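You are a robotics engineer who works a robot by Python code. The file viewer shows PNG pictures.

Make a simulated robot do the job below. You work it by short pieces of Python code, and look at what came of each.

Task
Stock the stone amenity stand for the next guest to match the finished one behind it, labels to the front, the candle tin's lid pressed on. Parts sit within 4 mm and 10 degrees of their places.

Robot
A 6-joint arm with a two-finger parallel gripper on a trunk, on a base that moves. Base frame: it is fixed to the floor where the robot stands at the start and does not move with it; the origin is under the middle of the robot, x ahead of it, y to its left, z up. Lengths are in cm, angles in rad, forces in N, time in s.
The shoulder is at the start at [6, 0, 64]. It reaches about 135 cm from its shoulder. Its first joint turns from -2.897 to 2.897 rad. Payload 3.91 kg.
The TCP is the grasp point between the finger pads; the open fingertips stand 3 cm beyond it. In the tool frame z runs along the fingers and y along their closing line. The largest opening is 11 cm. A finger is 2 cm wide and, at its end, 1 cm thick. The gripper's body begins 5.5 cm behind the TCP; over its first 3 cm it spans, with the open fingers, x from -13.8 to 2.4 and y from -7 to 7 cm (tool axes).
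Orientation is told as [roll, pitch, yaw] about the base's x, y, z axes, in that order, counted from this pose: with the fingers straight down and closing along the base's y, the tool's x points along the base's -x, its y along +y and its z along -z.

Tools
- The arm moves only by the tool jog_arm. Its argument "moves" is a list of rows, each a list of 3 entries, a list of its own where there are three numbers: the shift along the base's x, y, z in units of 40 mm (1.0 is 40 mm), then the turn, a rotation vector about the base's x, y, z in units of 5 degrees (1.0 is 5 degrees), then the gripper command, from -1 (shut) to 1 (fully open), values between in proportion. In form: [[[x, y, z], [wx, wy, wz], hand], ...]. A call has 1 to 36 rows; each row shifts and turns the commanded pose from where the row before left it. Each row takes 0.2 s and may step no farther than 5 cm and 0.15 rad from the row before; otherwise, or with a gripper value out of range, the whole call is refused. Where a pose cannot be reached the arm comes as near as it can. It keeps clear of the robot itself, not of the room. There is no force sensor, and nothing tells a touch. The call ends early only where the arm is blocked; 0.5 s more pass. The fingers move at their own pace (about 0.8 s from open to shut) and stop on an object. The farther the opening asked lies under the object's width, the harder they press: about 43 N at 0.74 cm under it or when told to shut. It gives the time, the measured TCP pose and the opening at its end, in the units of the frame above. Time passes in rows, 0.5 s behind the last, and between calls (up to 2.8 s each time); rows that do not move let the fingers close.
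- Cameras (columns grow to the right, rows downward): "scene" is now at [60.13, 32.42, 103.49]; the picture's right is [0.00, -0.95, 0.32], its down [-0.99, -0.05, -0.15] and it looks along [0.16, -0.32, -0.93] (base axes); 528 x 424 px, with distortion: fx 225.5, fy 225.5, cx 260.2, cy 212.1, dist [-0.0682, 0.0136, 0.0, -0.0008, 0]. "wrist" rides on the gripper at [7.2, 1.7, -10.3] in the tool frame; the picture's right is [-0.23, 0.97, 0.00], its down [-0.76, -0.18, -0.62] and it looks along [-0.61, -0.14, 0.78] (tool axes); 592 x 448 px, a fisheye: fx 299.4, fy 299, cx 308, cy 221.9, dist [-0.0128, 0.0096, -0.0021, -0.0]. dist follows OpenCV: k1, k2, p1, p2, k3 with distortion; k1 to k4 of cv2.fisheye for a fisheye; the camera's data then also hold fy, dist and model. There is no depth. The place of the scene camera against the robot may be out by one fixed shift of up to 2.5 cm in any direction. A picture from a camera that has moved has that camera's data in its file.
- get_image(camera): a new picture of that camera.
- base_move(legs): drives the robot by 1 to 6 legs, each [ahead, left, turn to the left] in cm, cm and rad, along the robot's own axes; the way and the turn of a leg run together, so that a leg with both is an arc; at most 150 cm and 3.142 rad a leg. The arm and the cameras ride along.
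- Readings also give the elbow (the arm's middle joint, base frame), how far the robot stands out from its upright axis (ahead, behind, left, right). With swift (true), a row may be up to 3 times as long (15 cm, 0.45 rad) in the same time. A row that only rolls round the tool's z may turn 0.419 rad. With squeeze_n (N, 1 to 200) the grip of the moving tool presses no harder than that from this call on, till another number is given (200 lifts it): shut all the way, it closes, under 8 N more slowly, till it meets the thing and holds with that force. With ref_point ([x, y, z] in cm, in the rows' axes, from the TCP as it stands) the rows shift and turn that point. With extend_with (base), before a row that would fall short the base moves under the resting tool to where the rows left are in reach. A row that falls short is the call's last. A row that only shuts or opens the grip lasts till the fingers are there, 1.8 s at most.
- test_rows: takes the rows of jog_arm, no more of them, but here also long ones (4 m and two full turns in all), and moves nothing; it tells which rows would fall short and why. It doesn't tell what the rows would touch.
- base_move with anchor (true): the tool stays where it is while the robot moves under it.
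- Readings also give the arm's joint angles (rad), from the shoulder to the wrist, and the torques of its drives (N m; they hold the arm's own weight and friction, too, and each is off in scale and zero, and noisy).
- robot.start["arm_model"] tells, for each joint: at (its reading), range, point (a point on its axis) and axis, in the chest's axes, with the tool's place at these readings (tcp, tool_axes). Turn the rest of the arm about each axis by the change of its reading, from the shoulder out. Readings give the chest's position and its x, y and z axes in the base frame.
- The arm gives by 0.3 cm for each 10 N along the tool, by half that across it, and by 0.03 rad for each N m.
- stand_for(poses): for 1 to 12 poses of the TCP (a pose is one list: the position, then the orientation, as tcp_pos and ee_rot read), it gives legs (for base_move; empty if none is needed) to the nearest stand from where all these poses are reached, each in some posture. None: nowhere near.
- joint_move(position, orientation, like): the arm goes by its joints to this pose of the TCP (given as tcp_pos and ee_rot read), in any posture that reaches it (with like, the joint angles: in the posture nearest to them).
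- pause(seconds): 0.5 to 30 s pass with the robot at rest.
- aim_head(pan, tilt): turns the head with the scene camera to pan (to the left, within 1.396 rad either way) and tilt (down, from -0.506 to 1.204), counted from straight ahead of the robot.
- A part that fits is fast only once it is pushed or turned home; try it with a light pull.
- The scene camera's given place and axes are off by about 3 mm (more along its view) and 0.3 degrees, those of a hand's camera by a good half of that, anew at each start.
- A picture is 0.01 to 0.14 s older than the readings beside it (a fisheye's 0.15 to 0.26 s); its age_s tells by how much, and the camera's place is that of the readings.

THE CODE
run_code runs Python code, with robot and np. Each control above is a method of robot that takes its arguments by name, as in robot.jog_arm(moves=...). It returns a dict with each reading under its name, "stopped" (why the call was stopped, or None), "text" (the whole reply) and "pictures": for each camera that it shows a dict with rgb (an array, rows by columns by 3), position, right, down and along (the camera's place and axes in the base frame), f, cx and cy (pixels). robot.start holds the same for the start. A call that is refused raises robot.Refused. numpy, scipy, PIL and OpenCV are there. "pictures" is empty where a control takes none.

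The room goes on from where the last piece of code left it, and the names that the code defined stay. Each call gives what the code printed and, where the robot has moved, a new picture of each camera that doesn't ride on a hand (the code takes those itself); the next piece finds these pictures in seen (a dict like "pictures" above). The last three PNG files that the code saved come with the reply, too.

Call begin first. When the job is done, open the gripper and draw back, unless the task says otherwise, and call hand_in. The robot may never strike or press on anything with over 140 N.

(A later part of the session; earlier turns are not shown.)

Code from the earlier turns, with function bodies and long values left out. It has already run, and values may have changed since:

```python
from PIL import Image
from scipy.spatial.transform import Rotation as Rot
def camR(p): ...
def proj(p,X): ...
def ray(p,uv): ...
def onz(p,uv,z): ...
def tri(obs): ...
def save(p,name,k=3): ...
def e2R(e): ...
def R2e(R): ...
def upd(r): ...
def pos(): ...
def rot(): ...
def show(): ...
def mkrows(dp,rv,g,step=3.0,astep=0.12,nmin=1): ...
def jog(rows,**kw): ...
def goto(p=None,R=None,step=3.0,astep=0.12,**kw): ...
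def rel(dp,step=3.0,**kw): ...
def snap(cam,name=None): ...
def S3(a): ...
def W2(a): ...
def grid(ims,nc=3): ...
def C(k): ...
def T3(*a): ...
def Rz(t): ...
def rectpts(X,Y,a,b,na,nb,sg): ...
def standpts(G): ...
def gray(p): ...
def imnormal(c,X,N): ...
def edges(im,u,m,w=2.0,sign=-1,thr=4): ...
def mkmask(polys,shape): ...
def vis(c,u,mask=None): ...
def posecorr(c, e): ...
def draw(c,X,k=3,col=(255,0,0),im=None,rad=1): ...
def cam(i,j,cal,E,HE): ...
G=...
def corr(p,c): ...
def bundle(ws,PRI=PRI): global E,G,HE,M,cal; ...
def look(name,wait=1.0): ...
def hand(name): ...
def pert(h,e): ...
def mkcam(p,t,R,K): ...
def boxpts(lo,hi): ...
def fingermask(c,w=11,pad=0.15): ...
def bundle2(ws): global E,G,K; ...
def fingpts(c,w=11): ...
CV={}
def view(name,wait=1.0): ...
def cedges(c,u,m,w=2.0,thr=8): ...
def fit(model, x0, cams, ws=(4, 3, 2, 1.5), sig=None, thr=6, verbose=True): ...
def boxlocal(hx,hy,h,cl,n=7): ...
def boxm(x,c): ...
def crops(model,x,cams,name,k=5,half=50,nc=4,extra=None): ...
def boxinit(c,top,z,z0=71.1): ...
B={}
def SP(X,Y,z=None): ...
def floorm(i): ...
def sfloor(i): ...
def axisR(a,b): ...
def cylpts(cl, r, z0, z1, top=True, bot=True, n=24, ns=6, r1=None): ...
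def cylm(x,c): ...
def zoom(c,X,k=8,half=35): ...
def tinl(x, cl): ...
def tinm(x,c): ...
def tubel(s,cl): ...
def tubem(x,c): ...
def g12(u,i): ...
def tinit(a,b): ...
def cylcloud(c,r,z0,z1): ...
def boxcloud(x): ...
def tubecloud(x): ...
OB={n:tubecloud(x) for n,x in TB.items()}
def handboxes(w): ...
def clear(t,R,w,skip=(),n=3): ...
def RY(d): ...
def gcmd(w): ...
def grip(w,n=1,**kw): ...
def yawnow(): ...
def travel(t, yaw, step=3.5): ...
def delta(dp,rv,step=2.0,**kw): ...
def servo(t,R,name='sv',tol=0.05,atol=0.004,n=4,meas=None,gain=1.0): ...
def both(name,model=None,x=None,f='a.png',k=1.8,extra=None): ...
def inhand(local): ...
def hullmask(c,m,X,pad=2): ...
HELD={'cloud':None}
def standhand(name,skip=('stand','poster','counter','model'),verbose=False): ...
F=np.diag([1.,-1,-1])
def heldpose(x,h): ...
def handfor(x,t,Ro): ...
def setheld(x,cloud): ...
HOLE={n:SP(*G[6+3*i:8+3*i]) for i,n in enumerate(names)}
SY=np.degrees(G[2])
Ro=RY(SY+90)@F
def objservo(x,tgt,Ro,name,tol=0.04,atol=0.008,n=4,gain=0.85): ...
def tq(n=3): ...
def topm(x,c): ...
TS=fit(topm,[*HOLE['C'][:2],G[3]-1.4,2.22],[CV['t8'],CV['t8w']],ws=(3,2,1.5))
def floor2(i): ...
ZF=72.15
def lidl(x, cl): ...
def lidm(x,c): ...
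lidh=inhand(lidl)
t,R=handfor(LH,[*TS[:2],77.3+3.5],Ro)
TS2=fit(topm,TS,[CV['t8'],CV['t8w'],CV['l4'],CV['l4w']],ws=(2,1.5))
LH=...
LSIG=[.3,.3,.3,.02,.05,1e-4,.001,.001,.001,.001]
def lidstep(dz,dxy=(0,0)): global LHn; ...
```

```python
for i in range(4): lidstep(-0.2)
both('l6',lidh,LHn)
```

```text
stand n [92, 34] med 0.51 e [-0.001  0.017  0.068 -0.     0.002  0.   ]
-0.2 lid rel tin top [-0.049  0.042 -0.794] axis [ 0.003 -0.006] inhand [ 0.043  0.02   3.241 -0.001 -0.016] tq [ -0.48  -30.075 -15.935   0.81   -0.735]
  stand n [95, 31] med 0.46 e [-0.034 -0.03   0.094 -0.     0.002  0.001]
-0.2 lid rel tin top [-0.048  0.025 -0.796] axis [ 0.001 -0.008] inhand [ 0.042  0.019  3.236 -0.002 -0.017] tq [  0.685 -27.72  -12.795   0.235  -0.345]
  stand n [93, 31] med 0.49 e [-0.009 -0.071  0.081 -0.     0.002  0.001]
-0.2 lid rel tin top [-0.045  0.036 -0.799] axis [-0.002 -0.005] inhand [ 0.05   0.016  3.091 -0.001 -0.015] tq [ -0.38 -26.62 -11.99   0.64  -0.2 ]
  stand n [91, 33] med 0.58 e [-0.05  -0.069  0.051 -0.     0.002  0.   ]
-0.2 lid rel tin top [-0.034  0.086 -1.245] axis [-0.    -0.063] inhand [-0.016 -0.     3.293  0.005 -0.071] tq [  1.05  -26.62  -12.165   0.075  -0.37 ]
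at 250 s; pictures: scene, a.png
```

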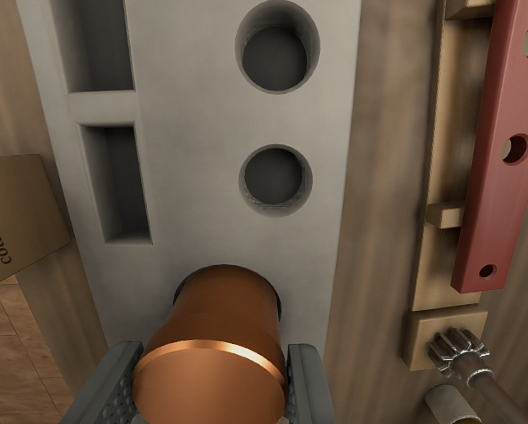

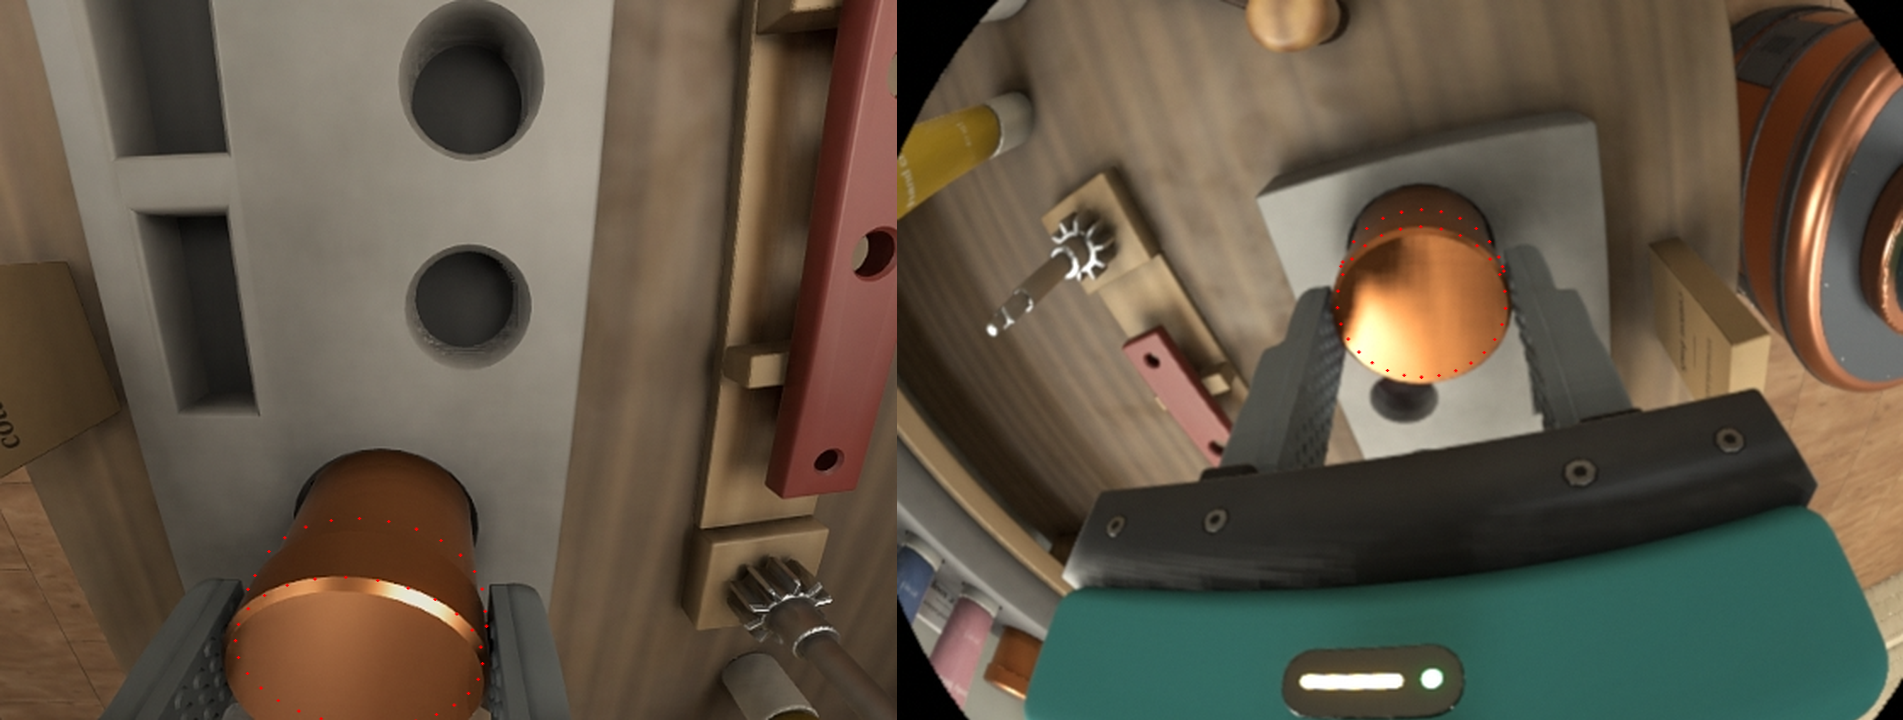

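```python
delta([0,0,0.6],[0,0,0],step=0.3);grip(5.6);grip(6.5);HELD['cloud']=None
delta([0,0,3.5],[0,0,0],step=1.5);OB['tin']=cylcloud(HOLE['C'],2.55,72.2,77.7)
def lidtop(x,c):
    R=axisR(x[3],x[4]);t=np.linspace(0,2*np.pi,36,endpoint=False);e=np.c_[np.cos(t),np.sin(t),0*t];tg=np.c_[-np.sin(t),np.cos(t),0*t]
    return (e*x[5])@R.T+x[:3],tg@R.T,np.ones(36,bool)
view('l7');standhand('l7')
LT=fit(lidtop,[*TS2[:2],77.71,0,0,2.4],[CV['l7'],CV['l7w']],ws=(2,1.5),sig=[1,1,1,.05,.05,.01]);print(LT[:3]-HOLE['C'])
crops(lidtop,LT,[CV['l7'],CV['l7w']],'a.png',k=5,half=90,nc=2)
```

```text
stand n [96, 70] med 0.29 e [-0.024 -0.111  0.039 -0.     0.002  0.   ]
fit [ 72.142 -12.373  77.755   0.002  -0.001   2.395] n 72 med 0.11 sd [0.005 0.006 0.008 0.004 0.005 0.004]
[-0.009 -0.024  4.177]
at 254 s; pictures: scene, a.png
```

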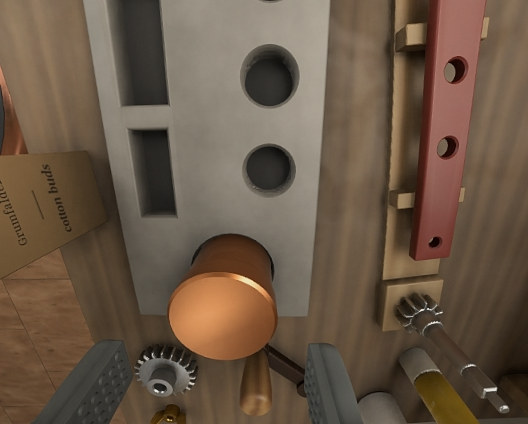

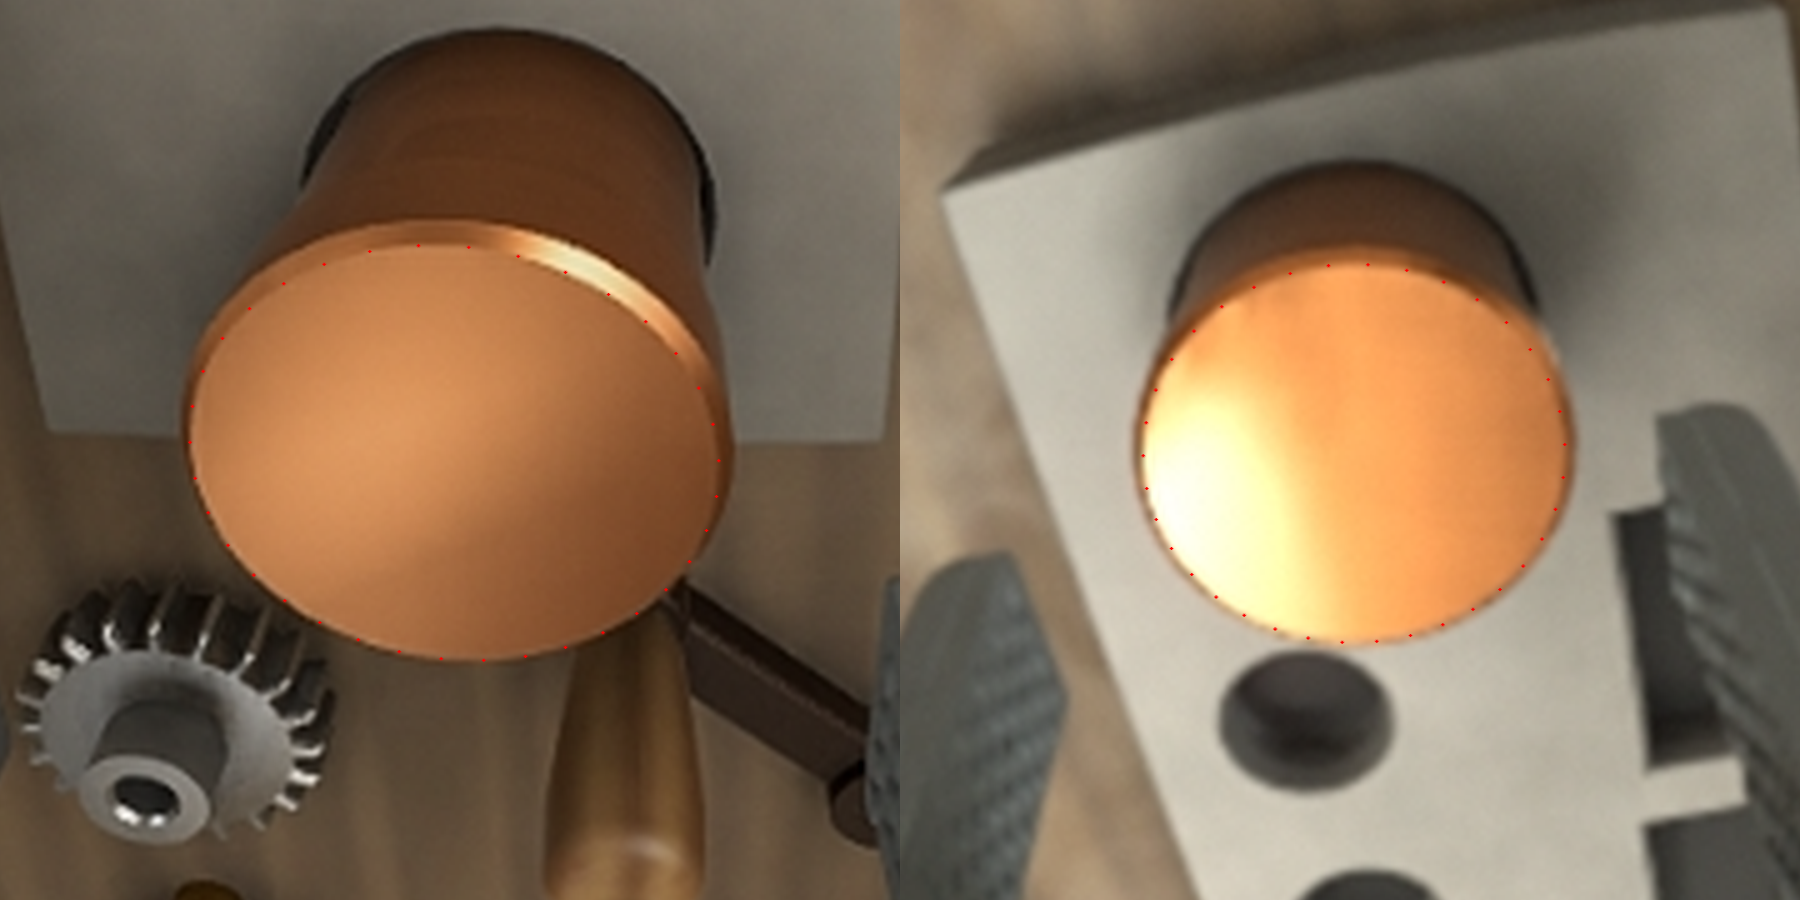

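```python
grip(1.0,squeeze_n=25)
servo([*LT[:2],81.2],RY(SY+90),'l8',n=2,tol=0.07,atol=0.006,meas=standhand)
T0=tq(2);print(T0)
for dz in (-0.5,-0.4,-0.4,-0.4,-0.4):
    delta([0,0,dz],[0,0,0],step=0.2);T_=tq(2);view('l8',0);h=standhand('l8');print(dz,h[0]-[*LT[:2],80.75],'F~',(T_[1]-T0[1])/0.67,T_)
    if (T_[1]-T0[1])/0.67>42: break
both('l8')
delta([0,0,2.0],[0,0,0],step=0.4);delta([0,0,2.0],[0,0,0]);grip(6.5)
view('l9');standhand('l9')
LT2=fit(lidtop,LT,[CV['l9'],CV['l9w']],ws=(3,2,1.5),sig=[1,1,1,.05,.05,.01]);print(LT2[:3]-HOLE['C'])
crops(lidtop,LT2,[CV['l9'],CV['l9w']],'b.png',k=5,half=90,nc=2)
```

```text
stand n [97, 51] med 0.34 e [-0.019  0.033  0.034  0.     0.001  0.   ]
 err [-0.168 -0.133 -1.627] [ 0.01  -0.004  0.   ]
  stand n [91, 44] med 0.31 e [ 0.035 -0.006  0.046 -0.     0.001  0.001]
 err [ 0.066  0.052 -0.018] [-0.001  0.003  0.   ]
[  0.29  -37.955  -0.35  -20.63    0.41   -0.17    0.025]
  stand n [87, 43] med 0.28 e [-0.04  -0.019  0.018 -0.     0.001  0.001]
-0.5 [-0.155  0.032  0.044] F~ 2.850746268656711 [  0.065 -36.045   0.095 -19.51    0.54   -0.035   0.005]
  stand n [89, 41] med 0.31 e [-0.039 -0.012  0.022 -0.     0.001  0.001]
-0.4 [-0.163  0.015  0.038] F~ 11.30597014925373 [  1.02  -30.38   -0.13  -15.07    0.15   -0.22   -0.005]
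  stand n [90, 41] med 0.31 e [-0.04  -0.02   0.022 -0.     0.001  0.001]
-0.4 [-0.165  0.011  0.032] F~ 24.082089552238802 [  0.84  -21.82   -0.275  -9.165   0.145  -0.455  -0.005]
  stand n [89, 43] med 0.26 e [-0.034 -0.011  0.021 -0.     0.001  0.001]
-0.4 [-0.159  0.019  0.027] F~ 31.738805970149254 [  0.925 -16.69    0.125  -6.045   0.2    -0.665   0.   ]
  stand n [89, 43] med 0.30 e [-0.03  -0.008  0.019 -0.     0.001  0.001]
-0.4 [-0.154  0.022  0.022] F~ 41.81343283582089 [ 0.945 -9.94  -0.3   -1.335  0.2   -0.89  -0.035]
  stand n [98, 74] med 0.30 e [-0.    -0.047  0.033 -0.001  0.002 -0.   ]
fit [ 72.142 -12.364  77.75    0.004  -0.002   2.396] n 72 med 0.09 sd [0.005 0.006 0.009 0.004 0.005 0.004]
[-0.008 -0.015  4.172]
at 271 s; pictures: scene, a.png, b.png
```

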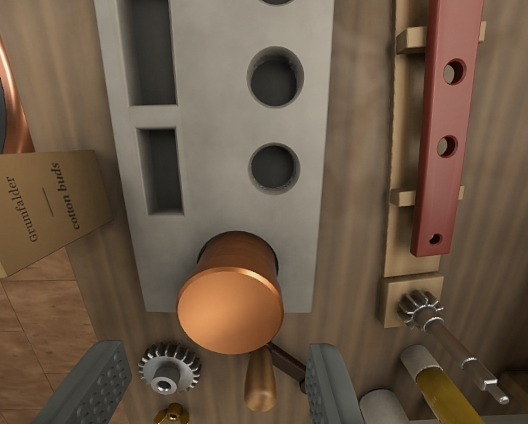

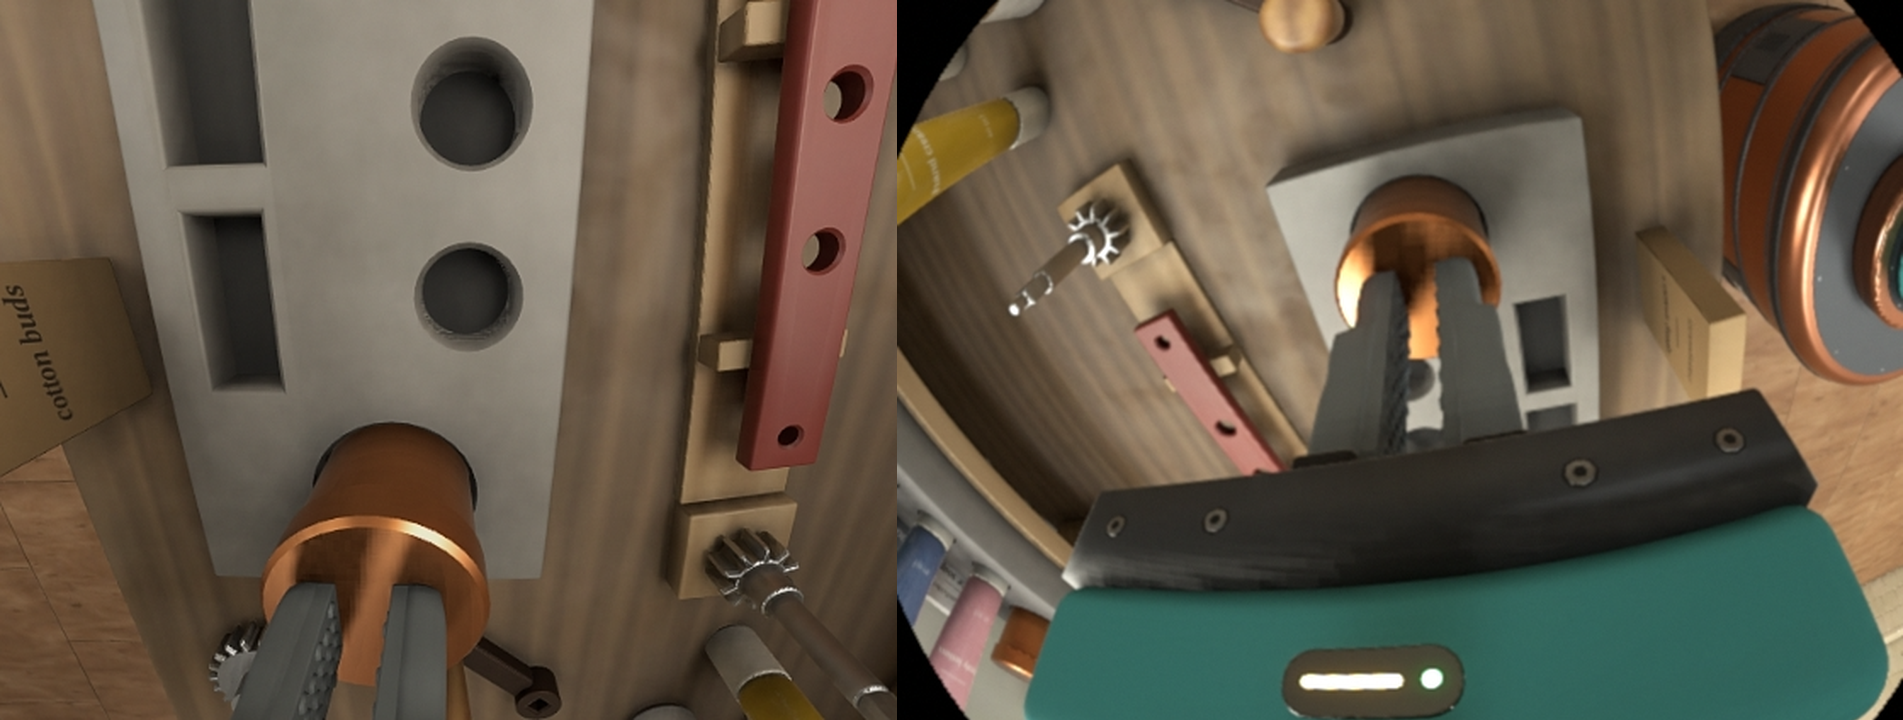

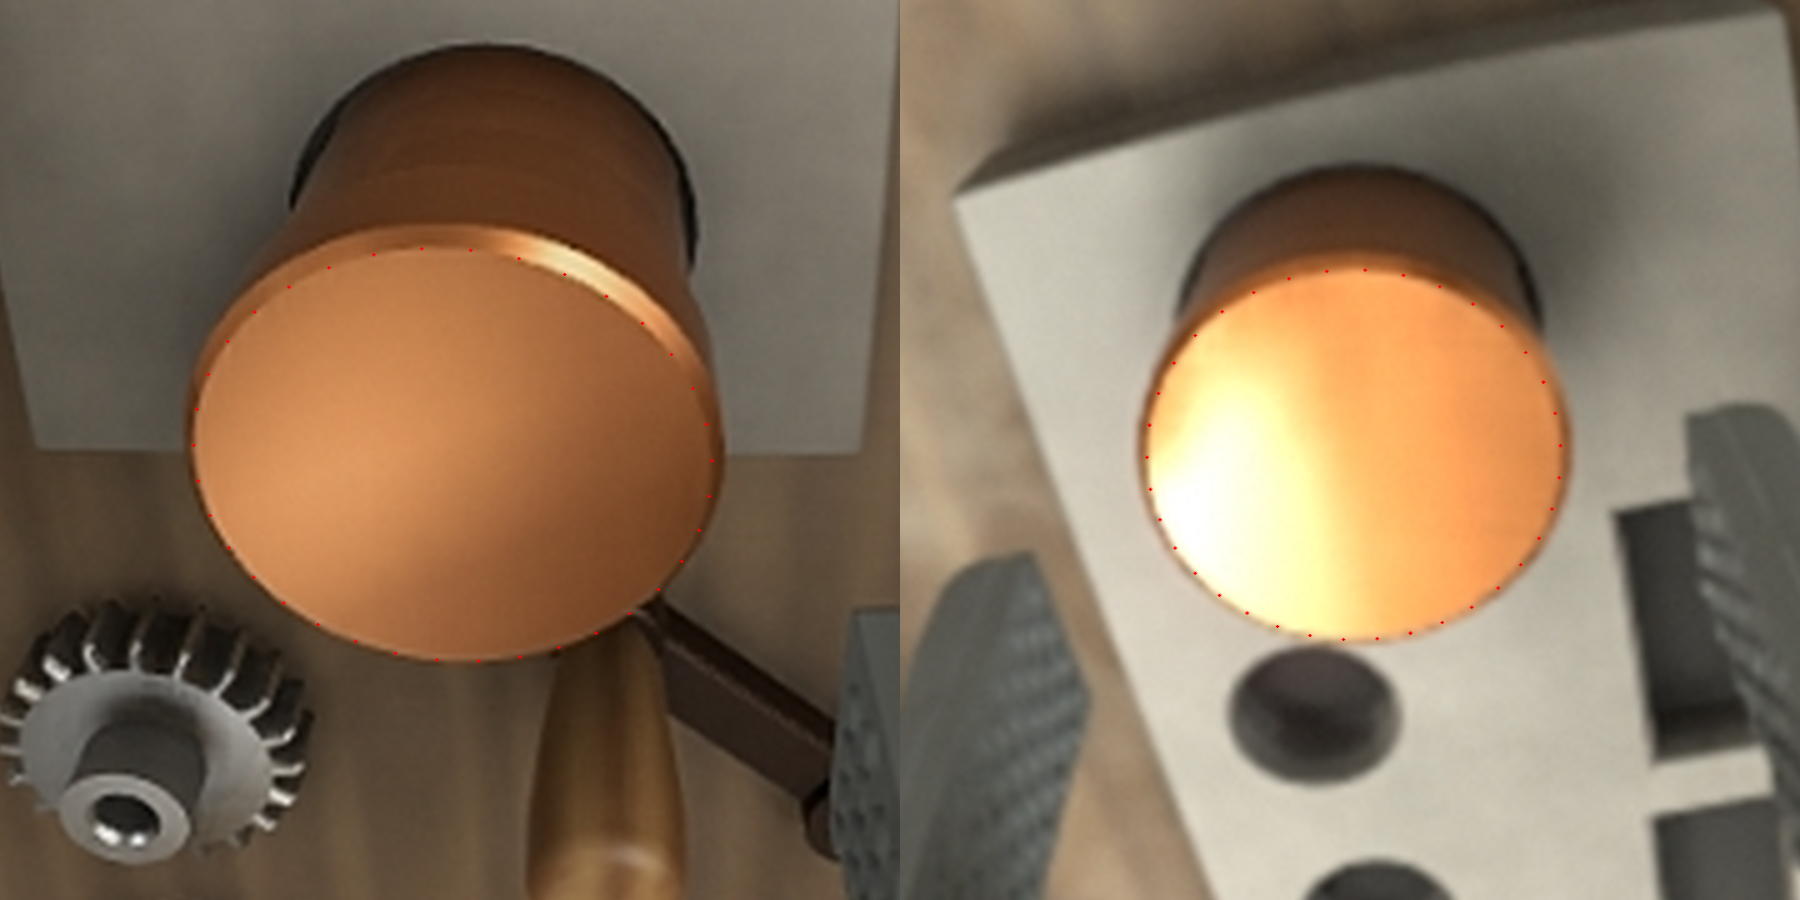

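```python
servo([*LT2[:2],77.75-1.2+3.25],RY(SY+90),'la',n=3,tol=0.05,atol=0.006,meas=standhand,gain=0.9)
a0=CV['la']['rgb']
grip(0,squeeze_n=15);upd(robot.pause(seconds=0.6));show()
delta([0,0,0.75],[0,0,0],step=0.15);view('lb',1.0);h=standhand('lb');print(h[0])
LT3=fit(lidtop,LT2+[0,0,.7,0,0,0],[CV['lb'],CV['lbw']],ws=(3,2,1.5),sig=[1,1,1,.05,.05,.01]);print(LT3[:3]-HOLE['C'])
save(np.hstack([a0[220:,110:330],CV['lb']['rgb'][220:,110:330]]),'a.png',4)
```

```text
stand n [97, 74] med 0.32 e [ 0.002 -0.048  0.032 -0.001  0.002 -0.   ]
 err [ 0.181  0.057 -3.304] [-0.002  0.001  0.001]
  stand n [91, 42] med 0.50 e [-0.059  0.01   0.019 -0.     0.002  0.001]
 err [ 0.006 -0.058 -0.351] [-0.001  0.001  0.001]
  stand n [85, 38] med 0.53 e [-0.039 -0.007  0.006 -0.     0.002  0.001]
 err [-0.054  0.002 -0.077] [-0.002  0.001  0.   ]
  stand n [87, 38] med 0.52 e [-0.061 -0.026  0.045 -0.     0.002  0.   ]
 err [ 0.071 -0.038  0.057] [-0.001  0.001  0.001]
t 277.9 tcp [72.2, -12.24, 79.71] rot [-0.001, 0.0, 1.681] w 5.1 q [0.187, 0.195, 0.0, 1.847, 0.003, 1.096, -1.871] elbow [21.75, -3.41, 121.33]
  stand n [89, 35] med 0.57 e [-0.021 -0.02   0.068 -0.001  0.002  0.   ]
[ 72.113 -12.394  80.476]
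fit [ 72.079 -12.387  78.484   0.007   0.013   2.408] n 39 med 0.15 sd [0.007 0.006 0.007 0.004 0.004 0.004]
[-0.072 -0.038  4.906]
at 280 s; pictures: scene, a.png
```

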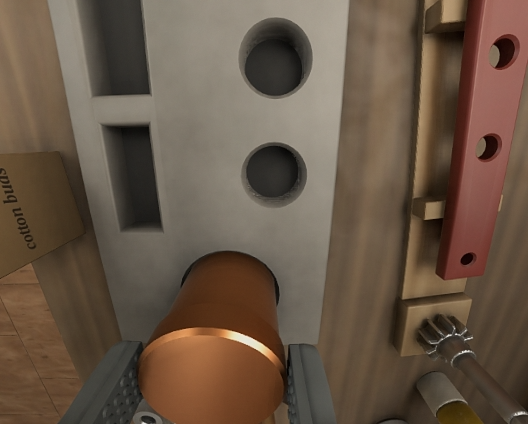

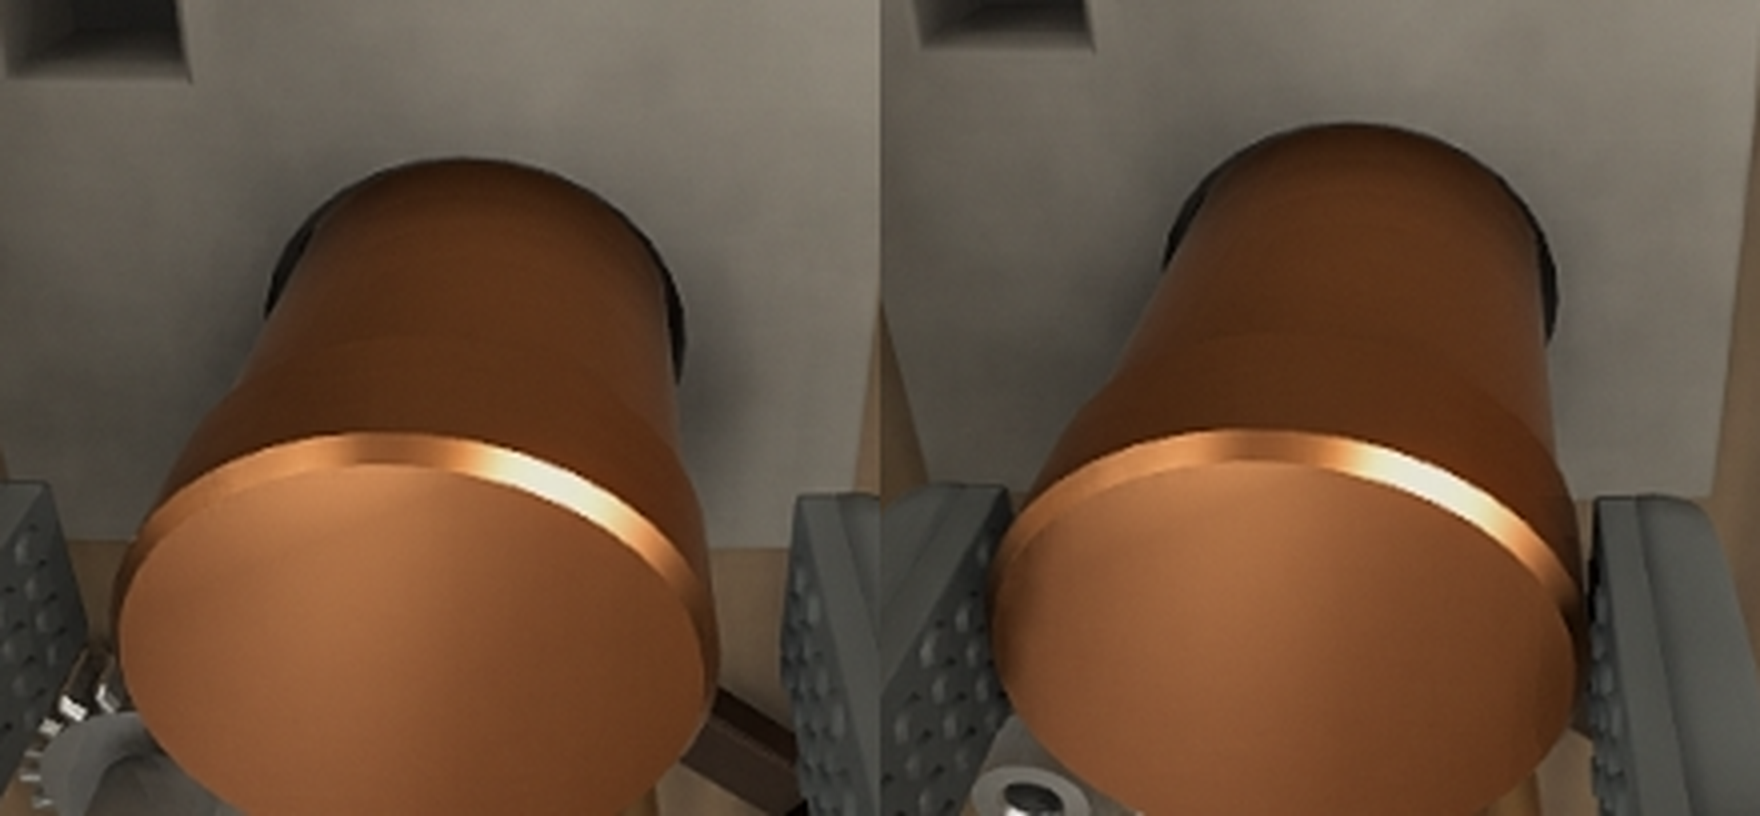

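```python
T0=tq(1)
delta([0,0,-0.7],[0,0,0],step=0.15);print(tq(1)-T0)
delta([0,0,-0.3],[0,0,0],step=0.15);print(tq(1)-T0);show()
delta([0,0,0.15],[0,0,0]);grip(5.6);grip(6.5);delta([0,0,3.5],[0,0,0],step=1.5)
view('lc');standhand('lc')
LT3=fit(lidtop,LT2,[CV['lc'],CV['lcw']],ws=(3,2,1.5),sig=[1,1,1,.05,.05,.01]);print(LT3[:3]-HOLE['C'])
for n,x in B.items():
    top=x[2]+x[6]
    for d in (np.degrees(x[3])-90,np.degrees(x[3])+90):
        tz=top-2.0+3
        print(n,round(d),'pick',clear(np.array([x[0],x[1],tz]),RY(d),2*x[4]+2,[n]))
    for d in (SY-90,SY+90): print('   place',round(d),clear(np.array([*HOLE[n][:2],ZF+x[6]+1]),RY(d),2*x[4]+1.5,[n]))
```

```text
[ 0.47  2.11  0.    1.43 -0.38 -0.04  0.  ]
[ 1.65  7.23  0.17  4.06 -0.59 -0.35  0.01]
t 283.6 tcp [72.18, -12.4, 79.81] rot [-0.001, -0.002, 1.681] w 5.1 q [0.187, 0.197, 0.0, 1.845, 0.003, 1.096, -1.871] elbow [21.64, -3.11, 121.43]
  stand n [97, 74] med 0.31 e [-0.051 -0.061  0.035 -0.     0.002 -0.   ]
fit [ 72.12  -12.366  77.749  -0.002  -0.003   2.392] n 69 med 0.08 sd [0.005 0.006 0.008 0.004 0.005 0.004]
[-0.03  -0.017  4.172]
kraft -78 pick [(3.1, 'stand', 'f1'), (5.0, 'tin', 'head'), (7.4, 'crank', 'head')]
kraft 102 pick [(3.1, 'stand', 'f2'), (5.5, 'tin', 'F2'), (7.4, 'white', 'head')]
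   place -84 [(3.8, 'white', 'f2'), (4.1, 'stand', 'f2'), (5.7, 'pink', 'cam')]
   place 96 [(0.5, 'pink', 'head'), (0.7, 'green', 'head'), (3.8, 'white', 'f1')]
white -77 pick [(0.6, 'kraft', 'head'), (1.2, 'stand', 'f1'), (1.5, 'green', 'cam')]
white 103 pick [(0.0, 'green', 'head'), (1.2, 'stand', 'f2'), (4.9, 's1', 'head')]
   place -84 [(0.9, 'stand', 'f2'), (1.7, 'kraft', 'head'), (2.5, 'tin', 'F1')]
   place 96 [(0.9, 'stand', 'f1'), (1.9, 'kraft', 'F1'), (2.5, 'tin', 'F2')]
grey -67 pick [(0.6, 'stand', 'f2'), (2.6, 'pink', 'body'), (3.4, 'poster', 'head')]
grey 113 pick [(0.0, 'pink', 'head'), (0.6, 'stand', 'f1'), (3.5, 'poster', 'f2')]
   place -84 [(1.5, 'stand', 'f2'), (2.5, 'kraft', 'head'), (3.4, 'tin', 'head')]
   place 96 [(1.5, 'stand', 'f1'), (4.5, 'kraft', 'F1'), (4.6, 'white', 'f1')]
at 287 s; pictures: scene
```

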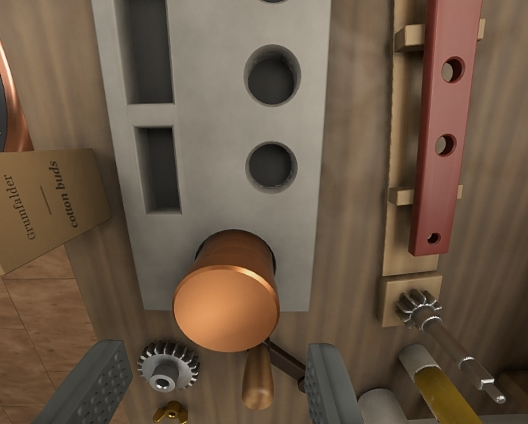

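```python
delta([0,0,10],[0,0,0]);print(clear(np.array([78,18,92]),RY(24),6.5))
travel([76,14,93],24);goto([78,18,92]);view('k0')
travel([62,0,93],10);goto([44,-1,88]);view('k1');print(CV['k1']['position'])
o=[zoom(CV['k0'],B['grey'][:3]+[0,0,2.5],6,50)]+[zoom(CV['k1'+s],B[n][:3]+[0,0,3],6,50) for s in ('','w') for n in ('white','kraft')]+[zoom(CV['k1w'],B['grey'][:3]+[0,0,2.5],6,50)]
Image.fromarray(grid(o,3)).save('a.png')
```

```text
[(4.4, 'poster', 'head'), (8.4, 'pink', 'f1'), (13.0, 'grey', 'f2')]
[53.069  0.402 90.901]
at 299 s; pictures: scene, a.png
```

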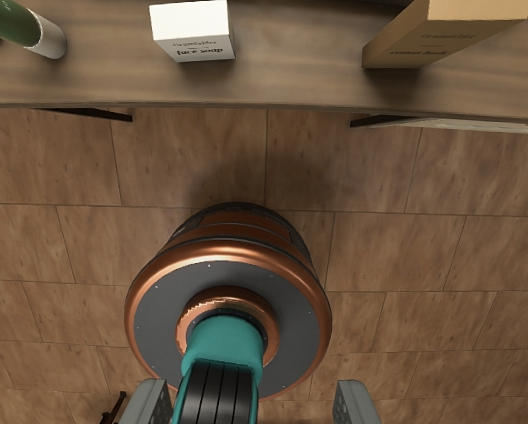

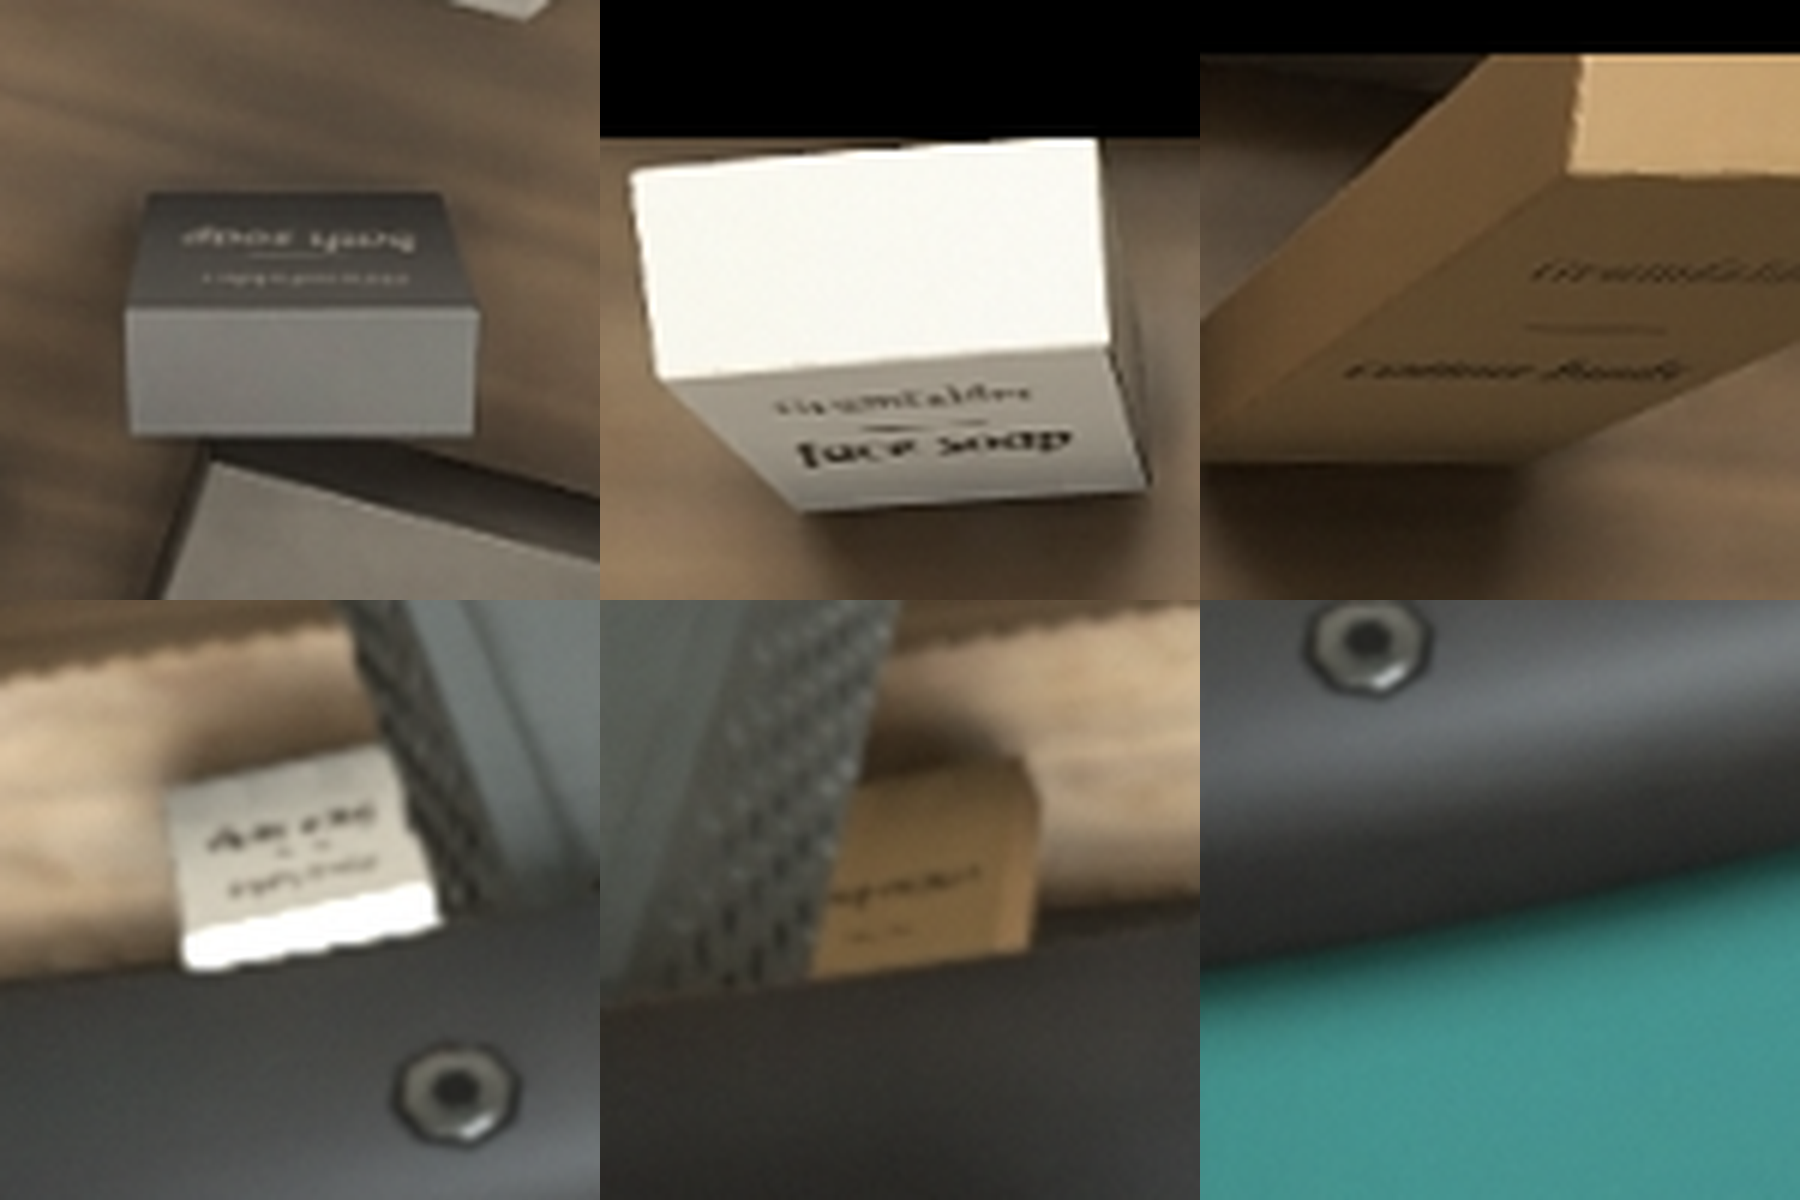

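```python
def boxl(x,cl): return boxlocal(x[0],x[1],x[2],cl)
boxh=inhand(boxl)
def toinhand(t,Ro,h):
    return np.r_[(np.array(t)-h[0])@h[1],Rot.from_matrix(h[1].T@Ro@F).as_rotvec()]
def maskothers(name,skip):
    for s in ('','w'):
        c=CV[name+s]
        for n,Q in OB.items():
            if n in skip or n in('stand','poster','counter','model'): continue
def boxapproach(n,yaw,depth):
    x=B[n];tz=x[2]+x[6]-depth+3;w=2*x[4]+2.0;print(clear(np.array([x[0],x[1],tz]),RY(yaw),w,[n]))
    grip(w);travel([x[0],x[1],92],yaw)
    servo([x[0],x[1],tz+depth+0.8],RY(yaw),'b0',n=1,tol=0.1,atol=0.01)
    x=fit(boxm,x,[CV['b0'],CV['b0w']],ws=(3,2,1.5),sig=[1,1,.1,.1,.01,.01,.02])
    yaw=yaw+np.degrees(x[3]-B[n][3])
    h=servo([x[0],x[1],tz],RY(yaw),'b1',n=3,tol=0.06,atol=0.005,gain=0.9)
    x=fit(boxm,x,[CV['b1'],CV['b1w']],ws=(3,2,1.5),sig=[1,1,.1,.1,.01,.01,.02])
    Ro=Rz(x[3]);ih=toinhand(x[:3],Ro@Rz(np.pi/2*np.sign(yaw-np.degrees(x[3])+1e-9))@Rz(np.pi),h)
    print('in tool',ih);both('b1',boxm,x);return x,h
x,h=boxapproach('kraft',np.degrees(B['kraft'][3])-90,2.5)
```

```text
[(2.6, 'stand', 'f1'), (4.5, 'tin', 'head'), (7.0, 'crank', 'head')]
 err [-0.273  0.052 -9.663] [-0.005 -0.006 -0.001]
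 err [ 0.183 -0.06   0.026] [ 0.001  0.004 -0.001]
fit [61.534 -8.734 71.025  0.211  0.736  2.488  7.505] n 108 med 0.22 sd [0.005 0.007 0.019 0.002 0.004 0.006 0.018]
 err [ 0.201 -0.09  -3.281] [ 0.001  0.004 -0.005]
 err [-0.037  0.041 -0.224] [0.001 0.003 0.004]
 err [-0.107 -0.027 -0.053] [ 0.002 -0.006  0.002]
 err [ 0.016 -0.036 -0.002] [ 0.     0.001 -0.005]
fit [61.574 -8.732 70.998  0.208  0.734  2.491  7.514] n 92 med 0.23 sd [0.004 0.006 0.017 0.002 0.004 0.006 0.016]
in tool [-0.039  0.041  8.058  0.001  0.001  0.008]
at 311 s; pictures: scene, a.png
```

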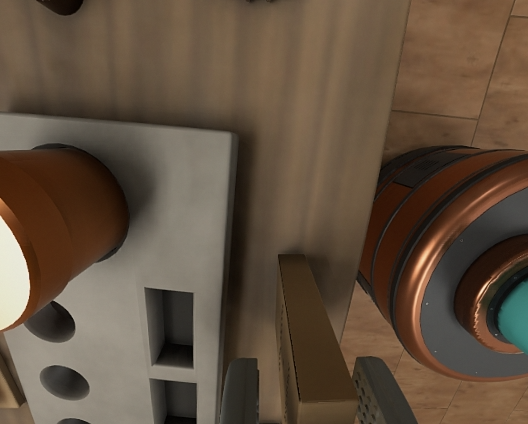

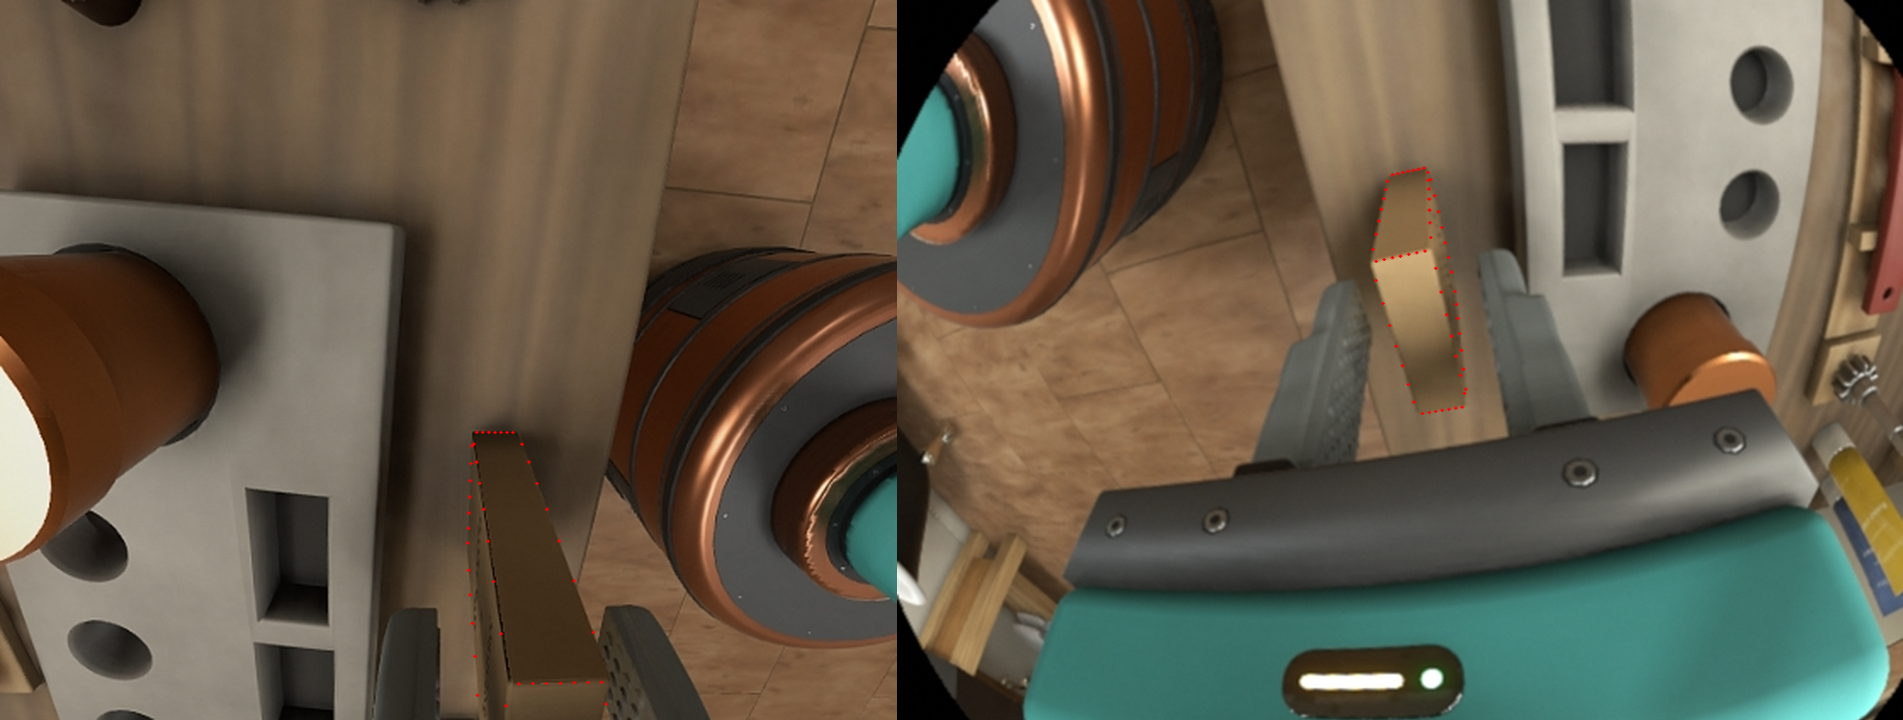

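```python
def boxlift(n,x,h,lift):
    z=((x[:3]-h[0])@h[1])
    grip(0,squeeze_n=15);upd(robot.pause(seconds=0.6));show()
    delta([0,0,1.0],[0,0,0],step=0.4);delta([0,0,lift-1],[0,0,0]);OB.pop(n)
    view('b2');x0=np.r_[z[0],0,z[2],0,0,0,B[n][5],B[n][4],B[n][6]]
    X=fit(boxh,x0,[CV['b2'],CV['b2w']],ws=(3,2,1.5),sig=[.5,.5,.3,.01,.03,.01,.01,.01,.02]);show()
    setheld(X,boxcloud(np.r_[0,0,0,0,X[6:9]]));return X
def boxover(n,X,yaw,zt):
    Ro=RY(yaw)@F;t,R=handfor(X,HOLE[n]+[0,0,2.0],Ro);print(clear(t-[0,0,3.45],R,2*X[7]+1.2))
    travel([t[0],t[1],zt],yaw);goto(t,R)
    view('b3');standhand('b3')
    X=fit(boxh,X,[CV['b2'],CV['b2w'],CV['b3'],CV['b3w']],ws=(2,1.5),sig=[.5,.5,.3,.01,.03,.01,.01,.01,.02])
    h=objservo(X,HOLE[n]+[0,0,0.3],Ro,'b4',tol=0.035,atol=0.006,n=5)
    both('b4',boxh,X,extra=standpts(G)[0]);return X,Ro
XH=boxlift('kraft',x,h,7)
XH,Ro=boxover('kraft',XH,SY-90,86)
```

```text
t 314.2 tcp [61.54, -8.71, 79.04] rot [0.0, 0.002, -1.355] w 1.38 q [0.157, 0.024, 0.0, 2.068, 0.003, 1.044, 1.196] elbow [12.08, -0.79, 123.12]
fit [-0.087  0.025  8.084 -0.006 -0.005  0.002  2.482  0.729  7.519] n 59 med 0.1 sd [0.01  0.009 0.018 0.002 0.001 0.002 0.006 0.005 0.016]
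t 317.3 tcp [61.54, -8.77, 86.07] rot [0.0, 0.002, -1.355] w 1.38 q [0.157, -0.019, 0.0, 1.981, 0.003, 1.176, 1.196] elbow [9.32, -0.34, 123.52]
[(3.6, 'white', 'f2'), (3.7, 'stand', 'f2'), (5.3, 'pink', 'cam')]
  stand n [174, 112] med 0.24 e [ 0.028 -0.005 -0.043  0.    -0.001  0.001]
fit [-0.085  0.031  8.088 -0.006 -0.005  0.003  2.485  0.724  7.527] n 122 med 0.12 sd [0.007 0.006 0.016 0.001 0.001 0.002 0.005 0.004 0.014]
  stand n [175, 112] med 0.24 e [ 0.028 -0.005 -0.043  0.    -0.001  0.001]
 obj err [-0.049 -0.109 -1.767] [-0.008  0.003  0.009]
  stand n [154, 98] med 0.26 e [ 0.044 -0.026 -0.015 -0.001 -0.001  0.   ]
 obj err [-0.029 -0.075 -0.057] [0.001 0.003 0.   ]
  stand n [153, 98] med 0.27 e [ 0.041 -0.027 -0.018 -0.001 -0.001  0.   ]
 obj err [-0.03  -0.074 -0.058] [0.001 0.003 0.001]
  stand n [157, 96] med 0.29 e [ 0.024 -0.05   0.025  0.    -0.     0.   ]
 obj err [0.032 0.048 0.08 ] [ 0.002 -0.007  0.   ]
  stand n [156, 98] med 0.32 e [ 0.003 -0.041  0.046  0.    -0.     0.001]
 obj err [-0.051  0.023  0.031] [0.002 0.001 0.   ]
  stand n [155, 97] med 0.31 e [ 0.008 -0.04   0.047  0.    -0.     0.001]
 obj err [-0.054  0.022  0.029] [0.002 0.001 0.   ]
at 327 s; pictures: scene, a.png
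```

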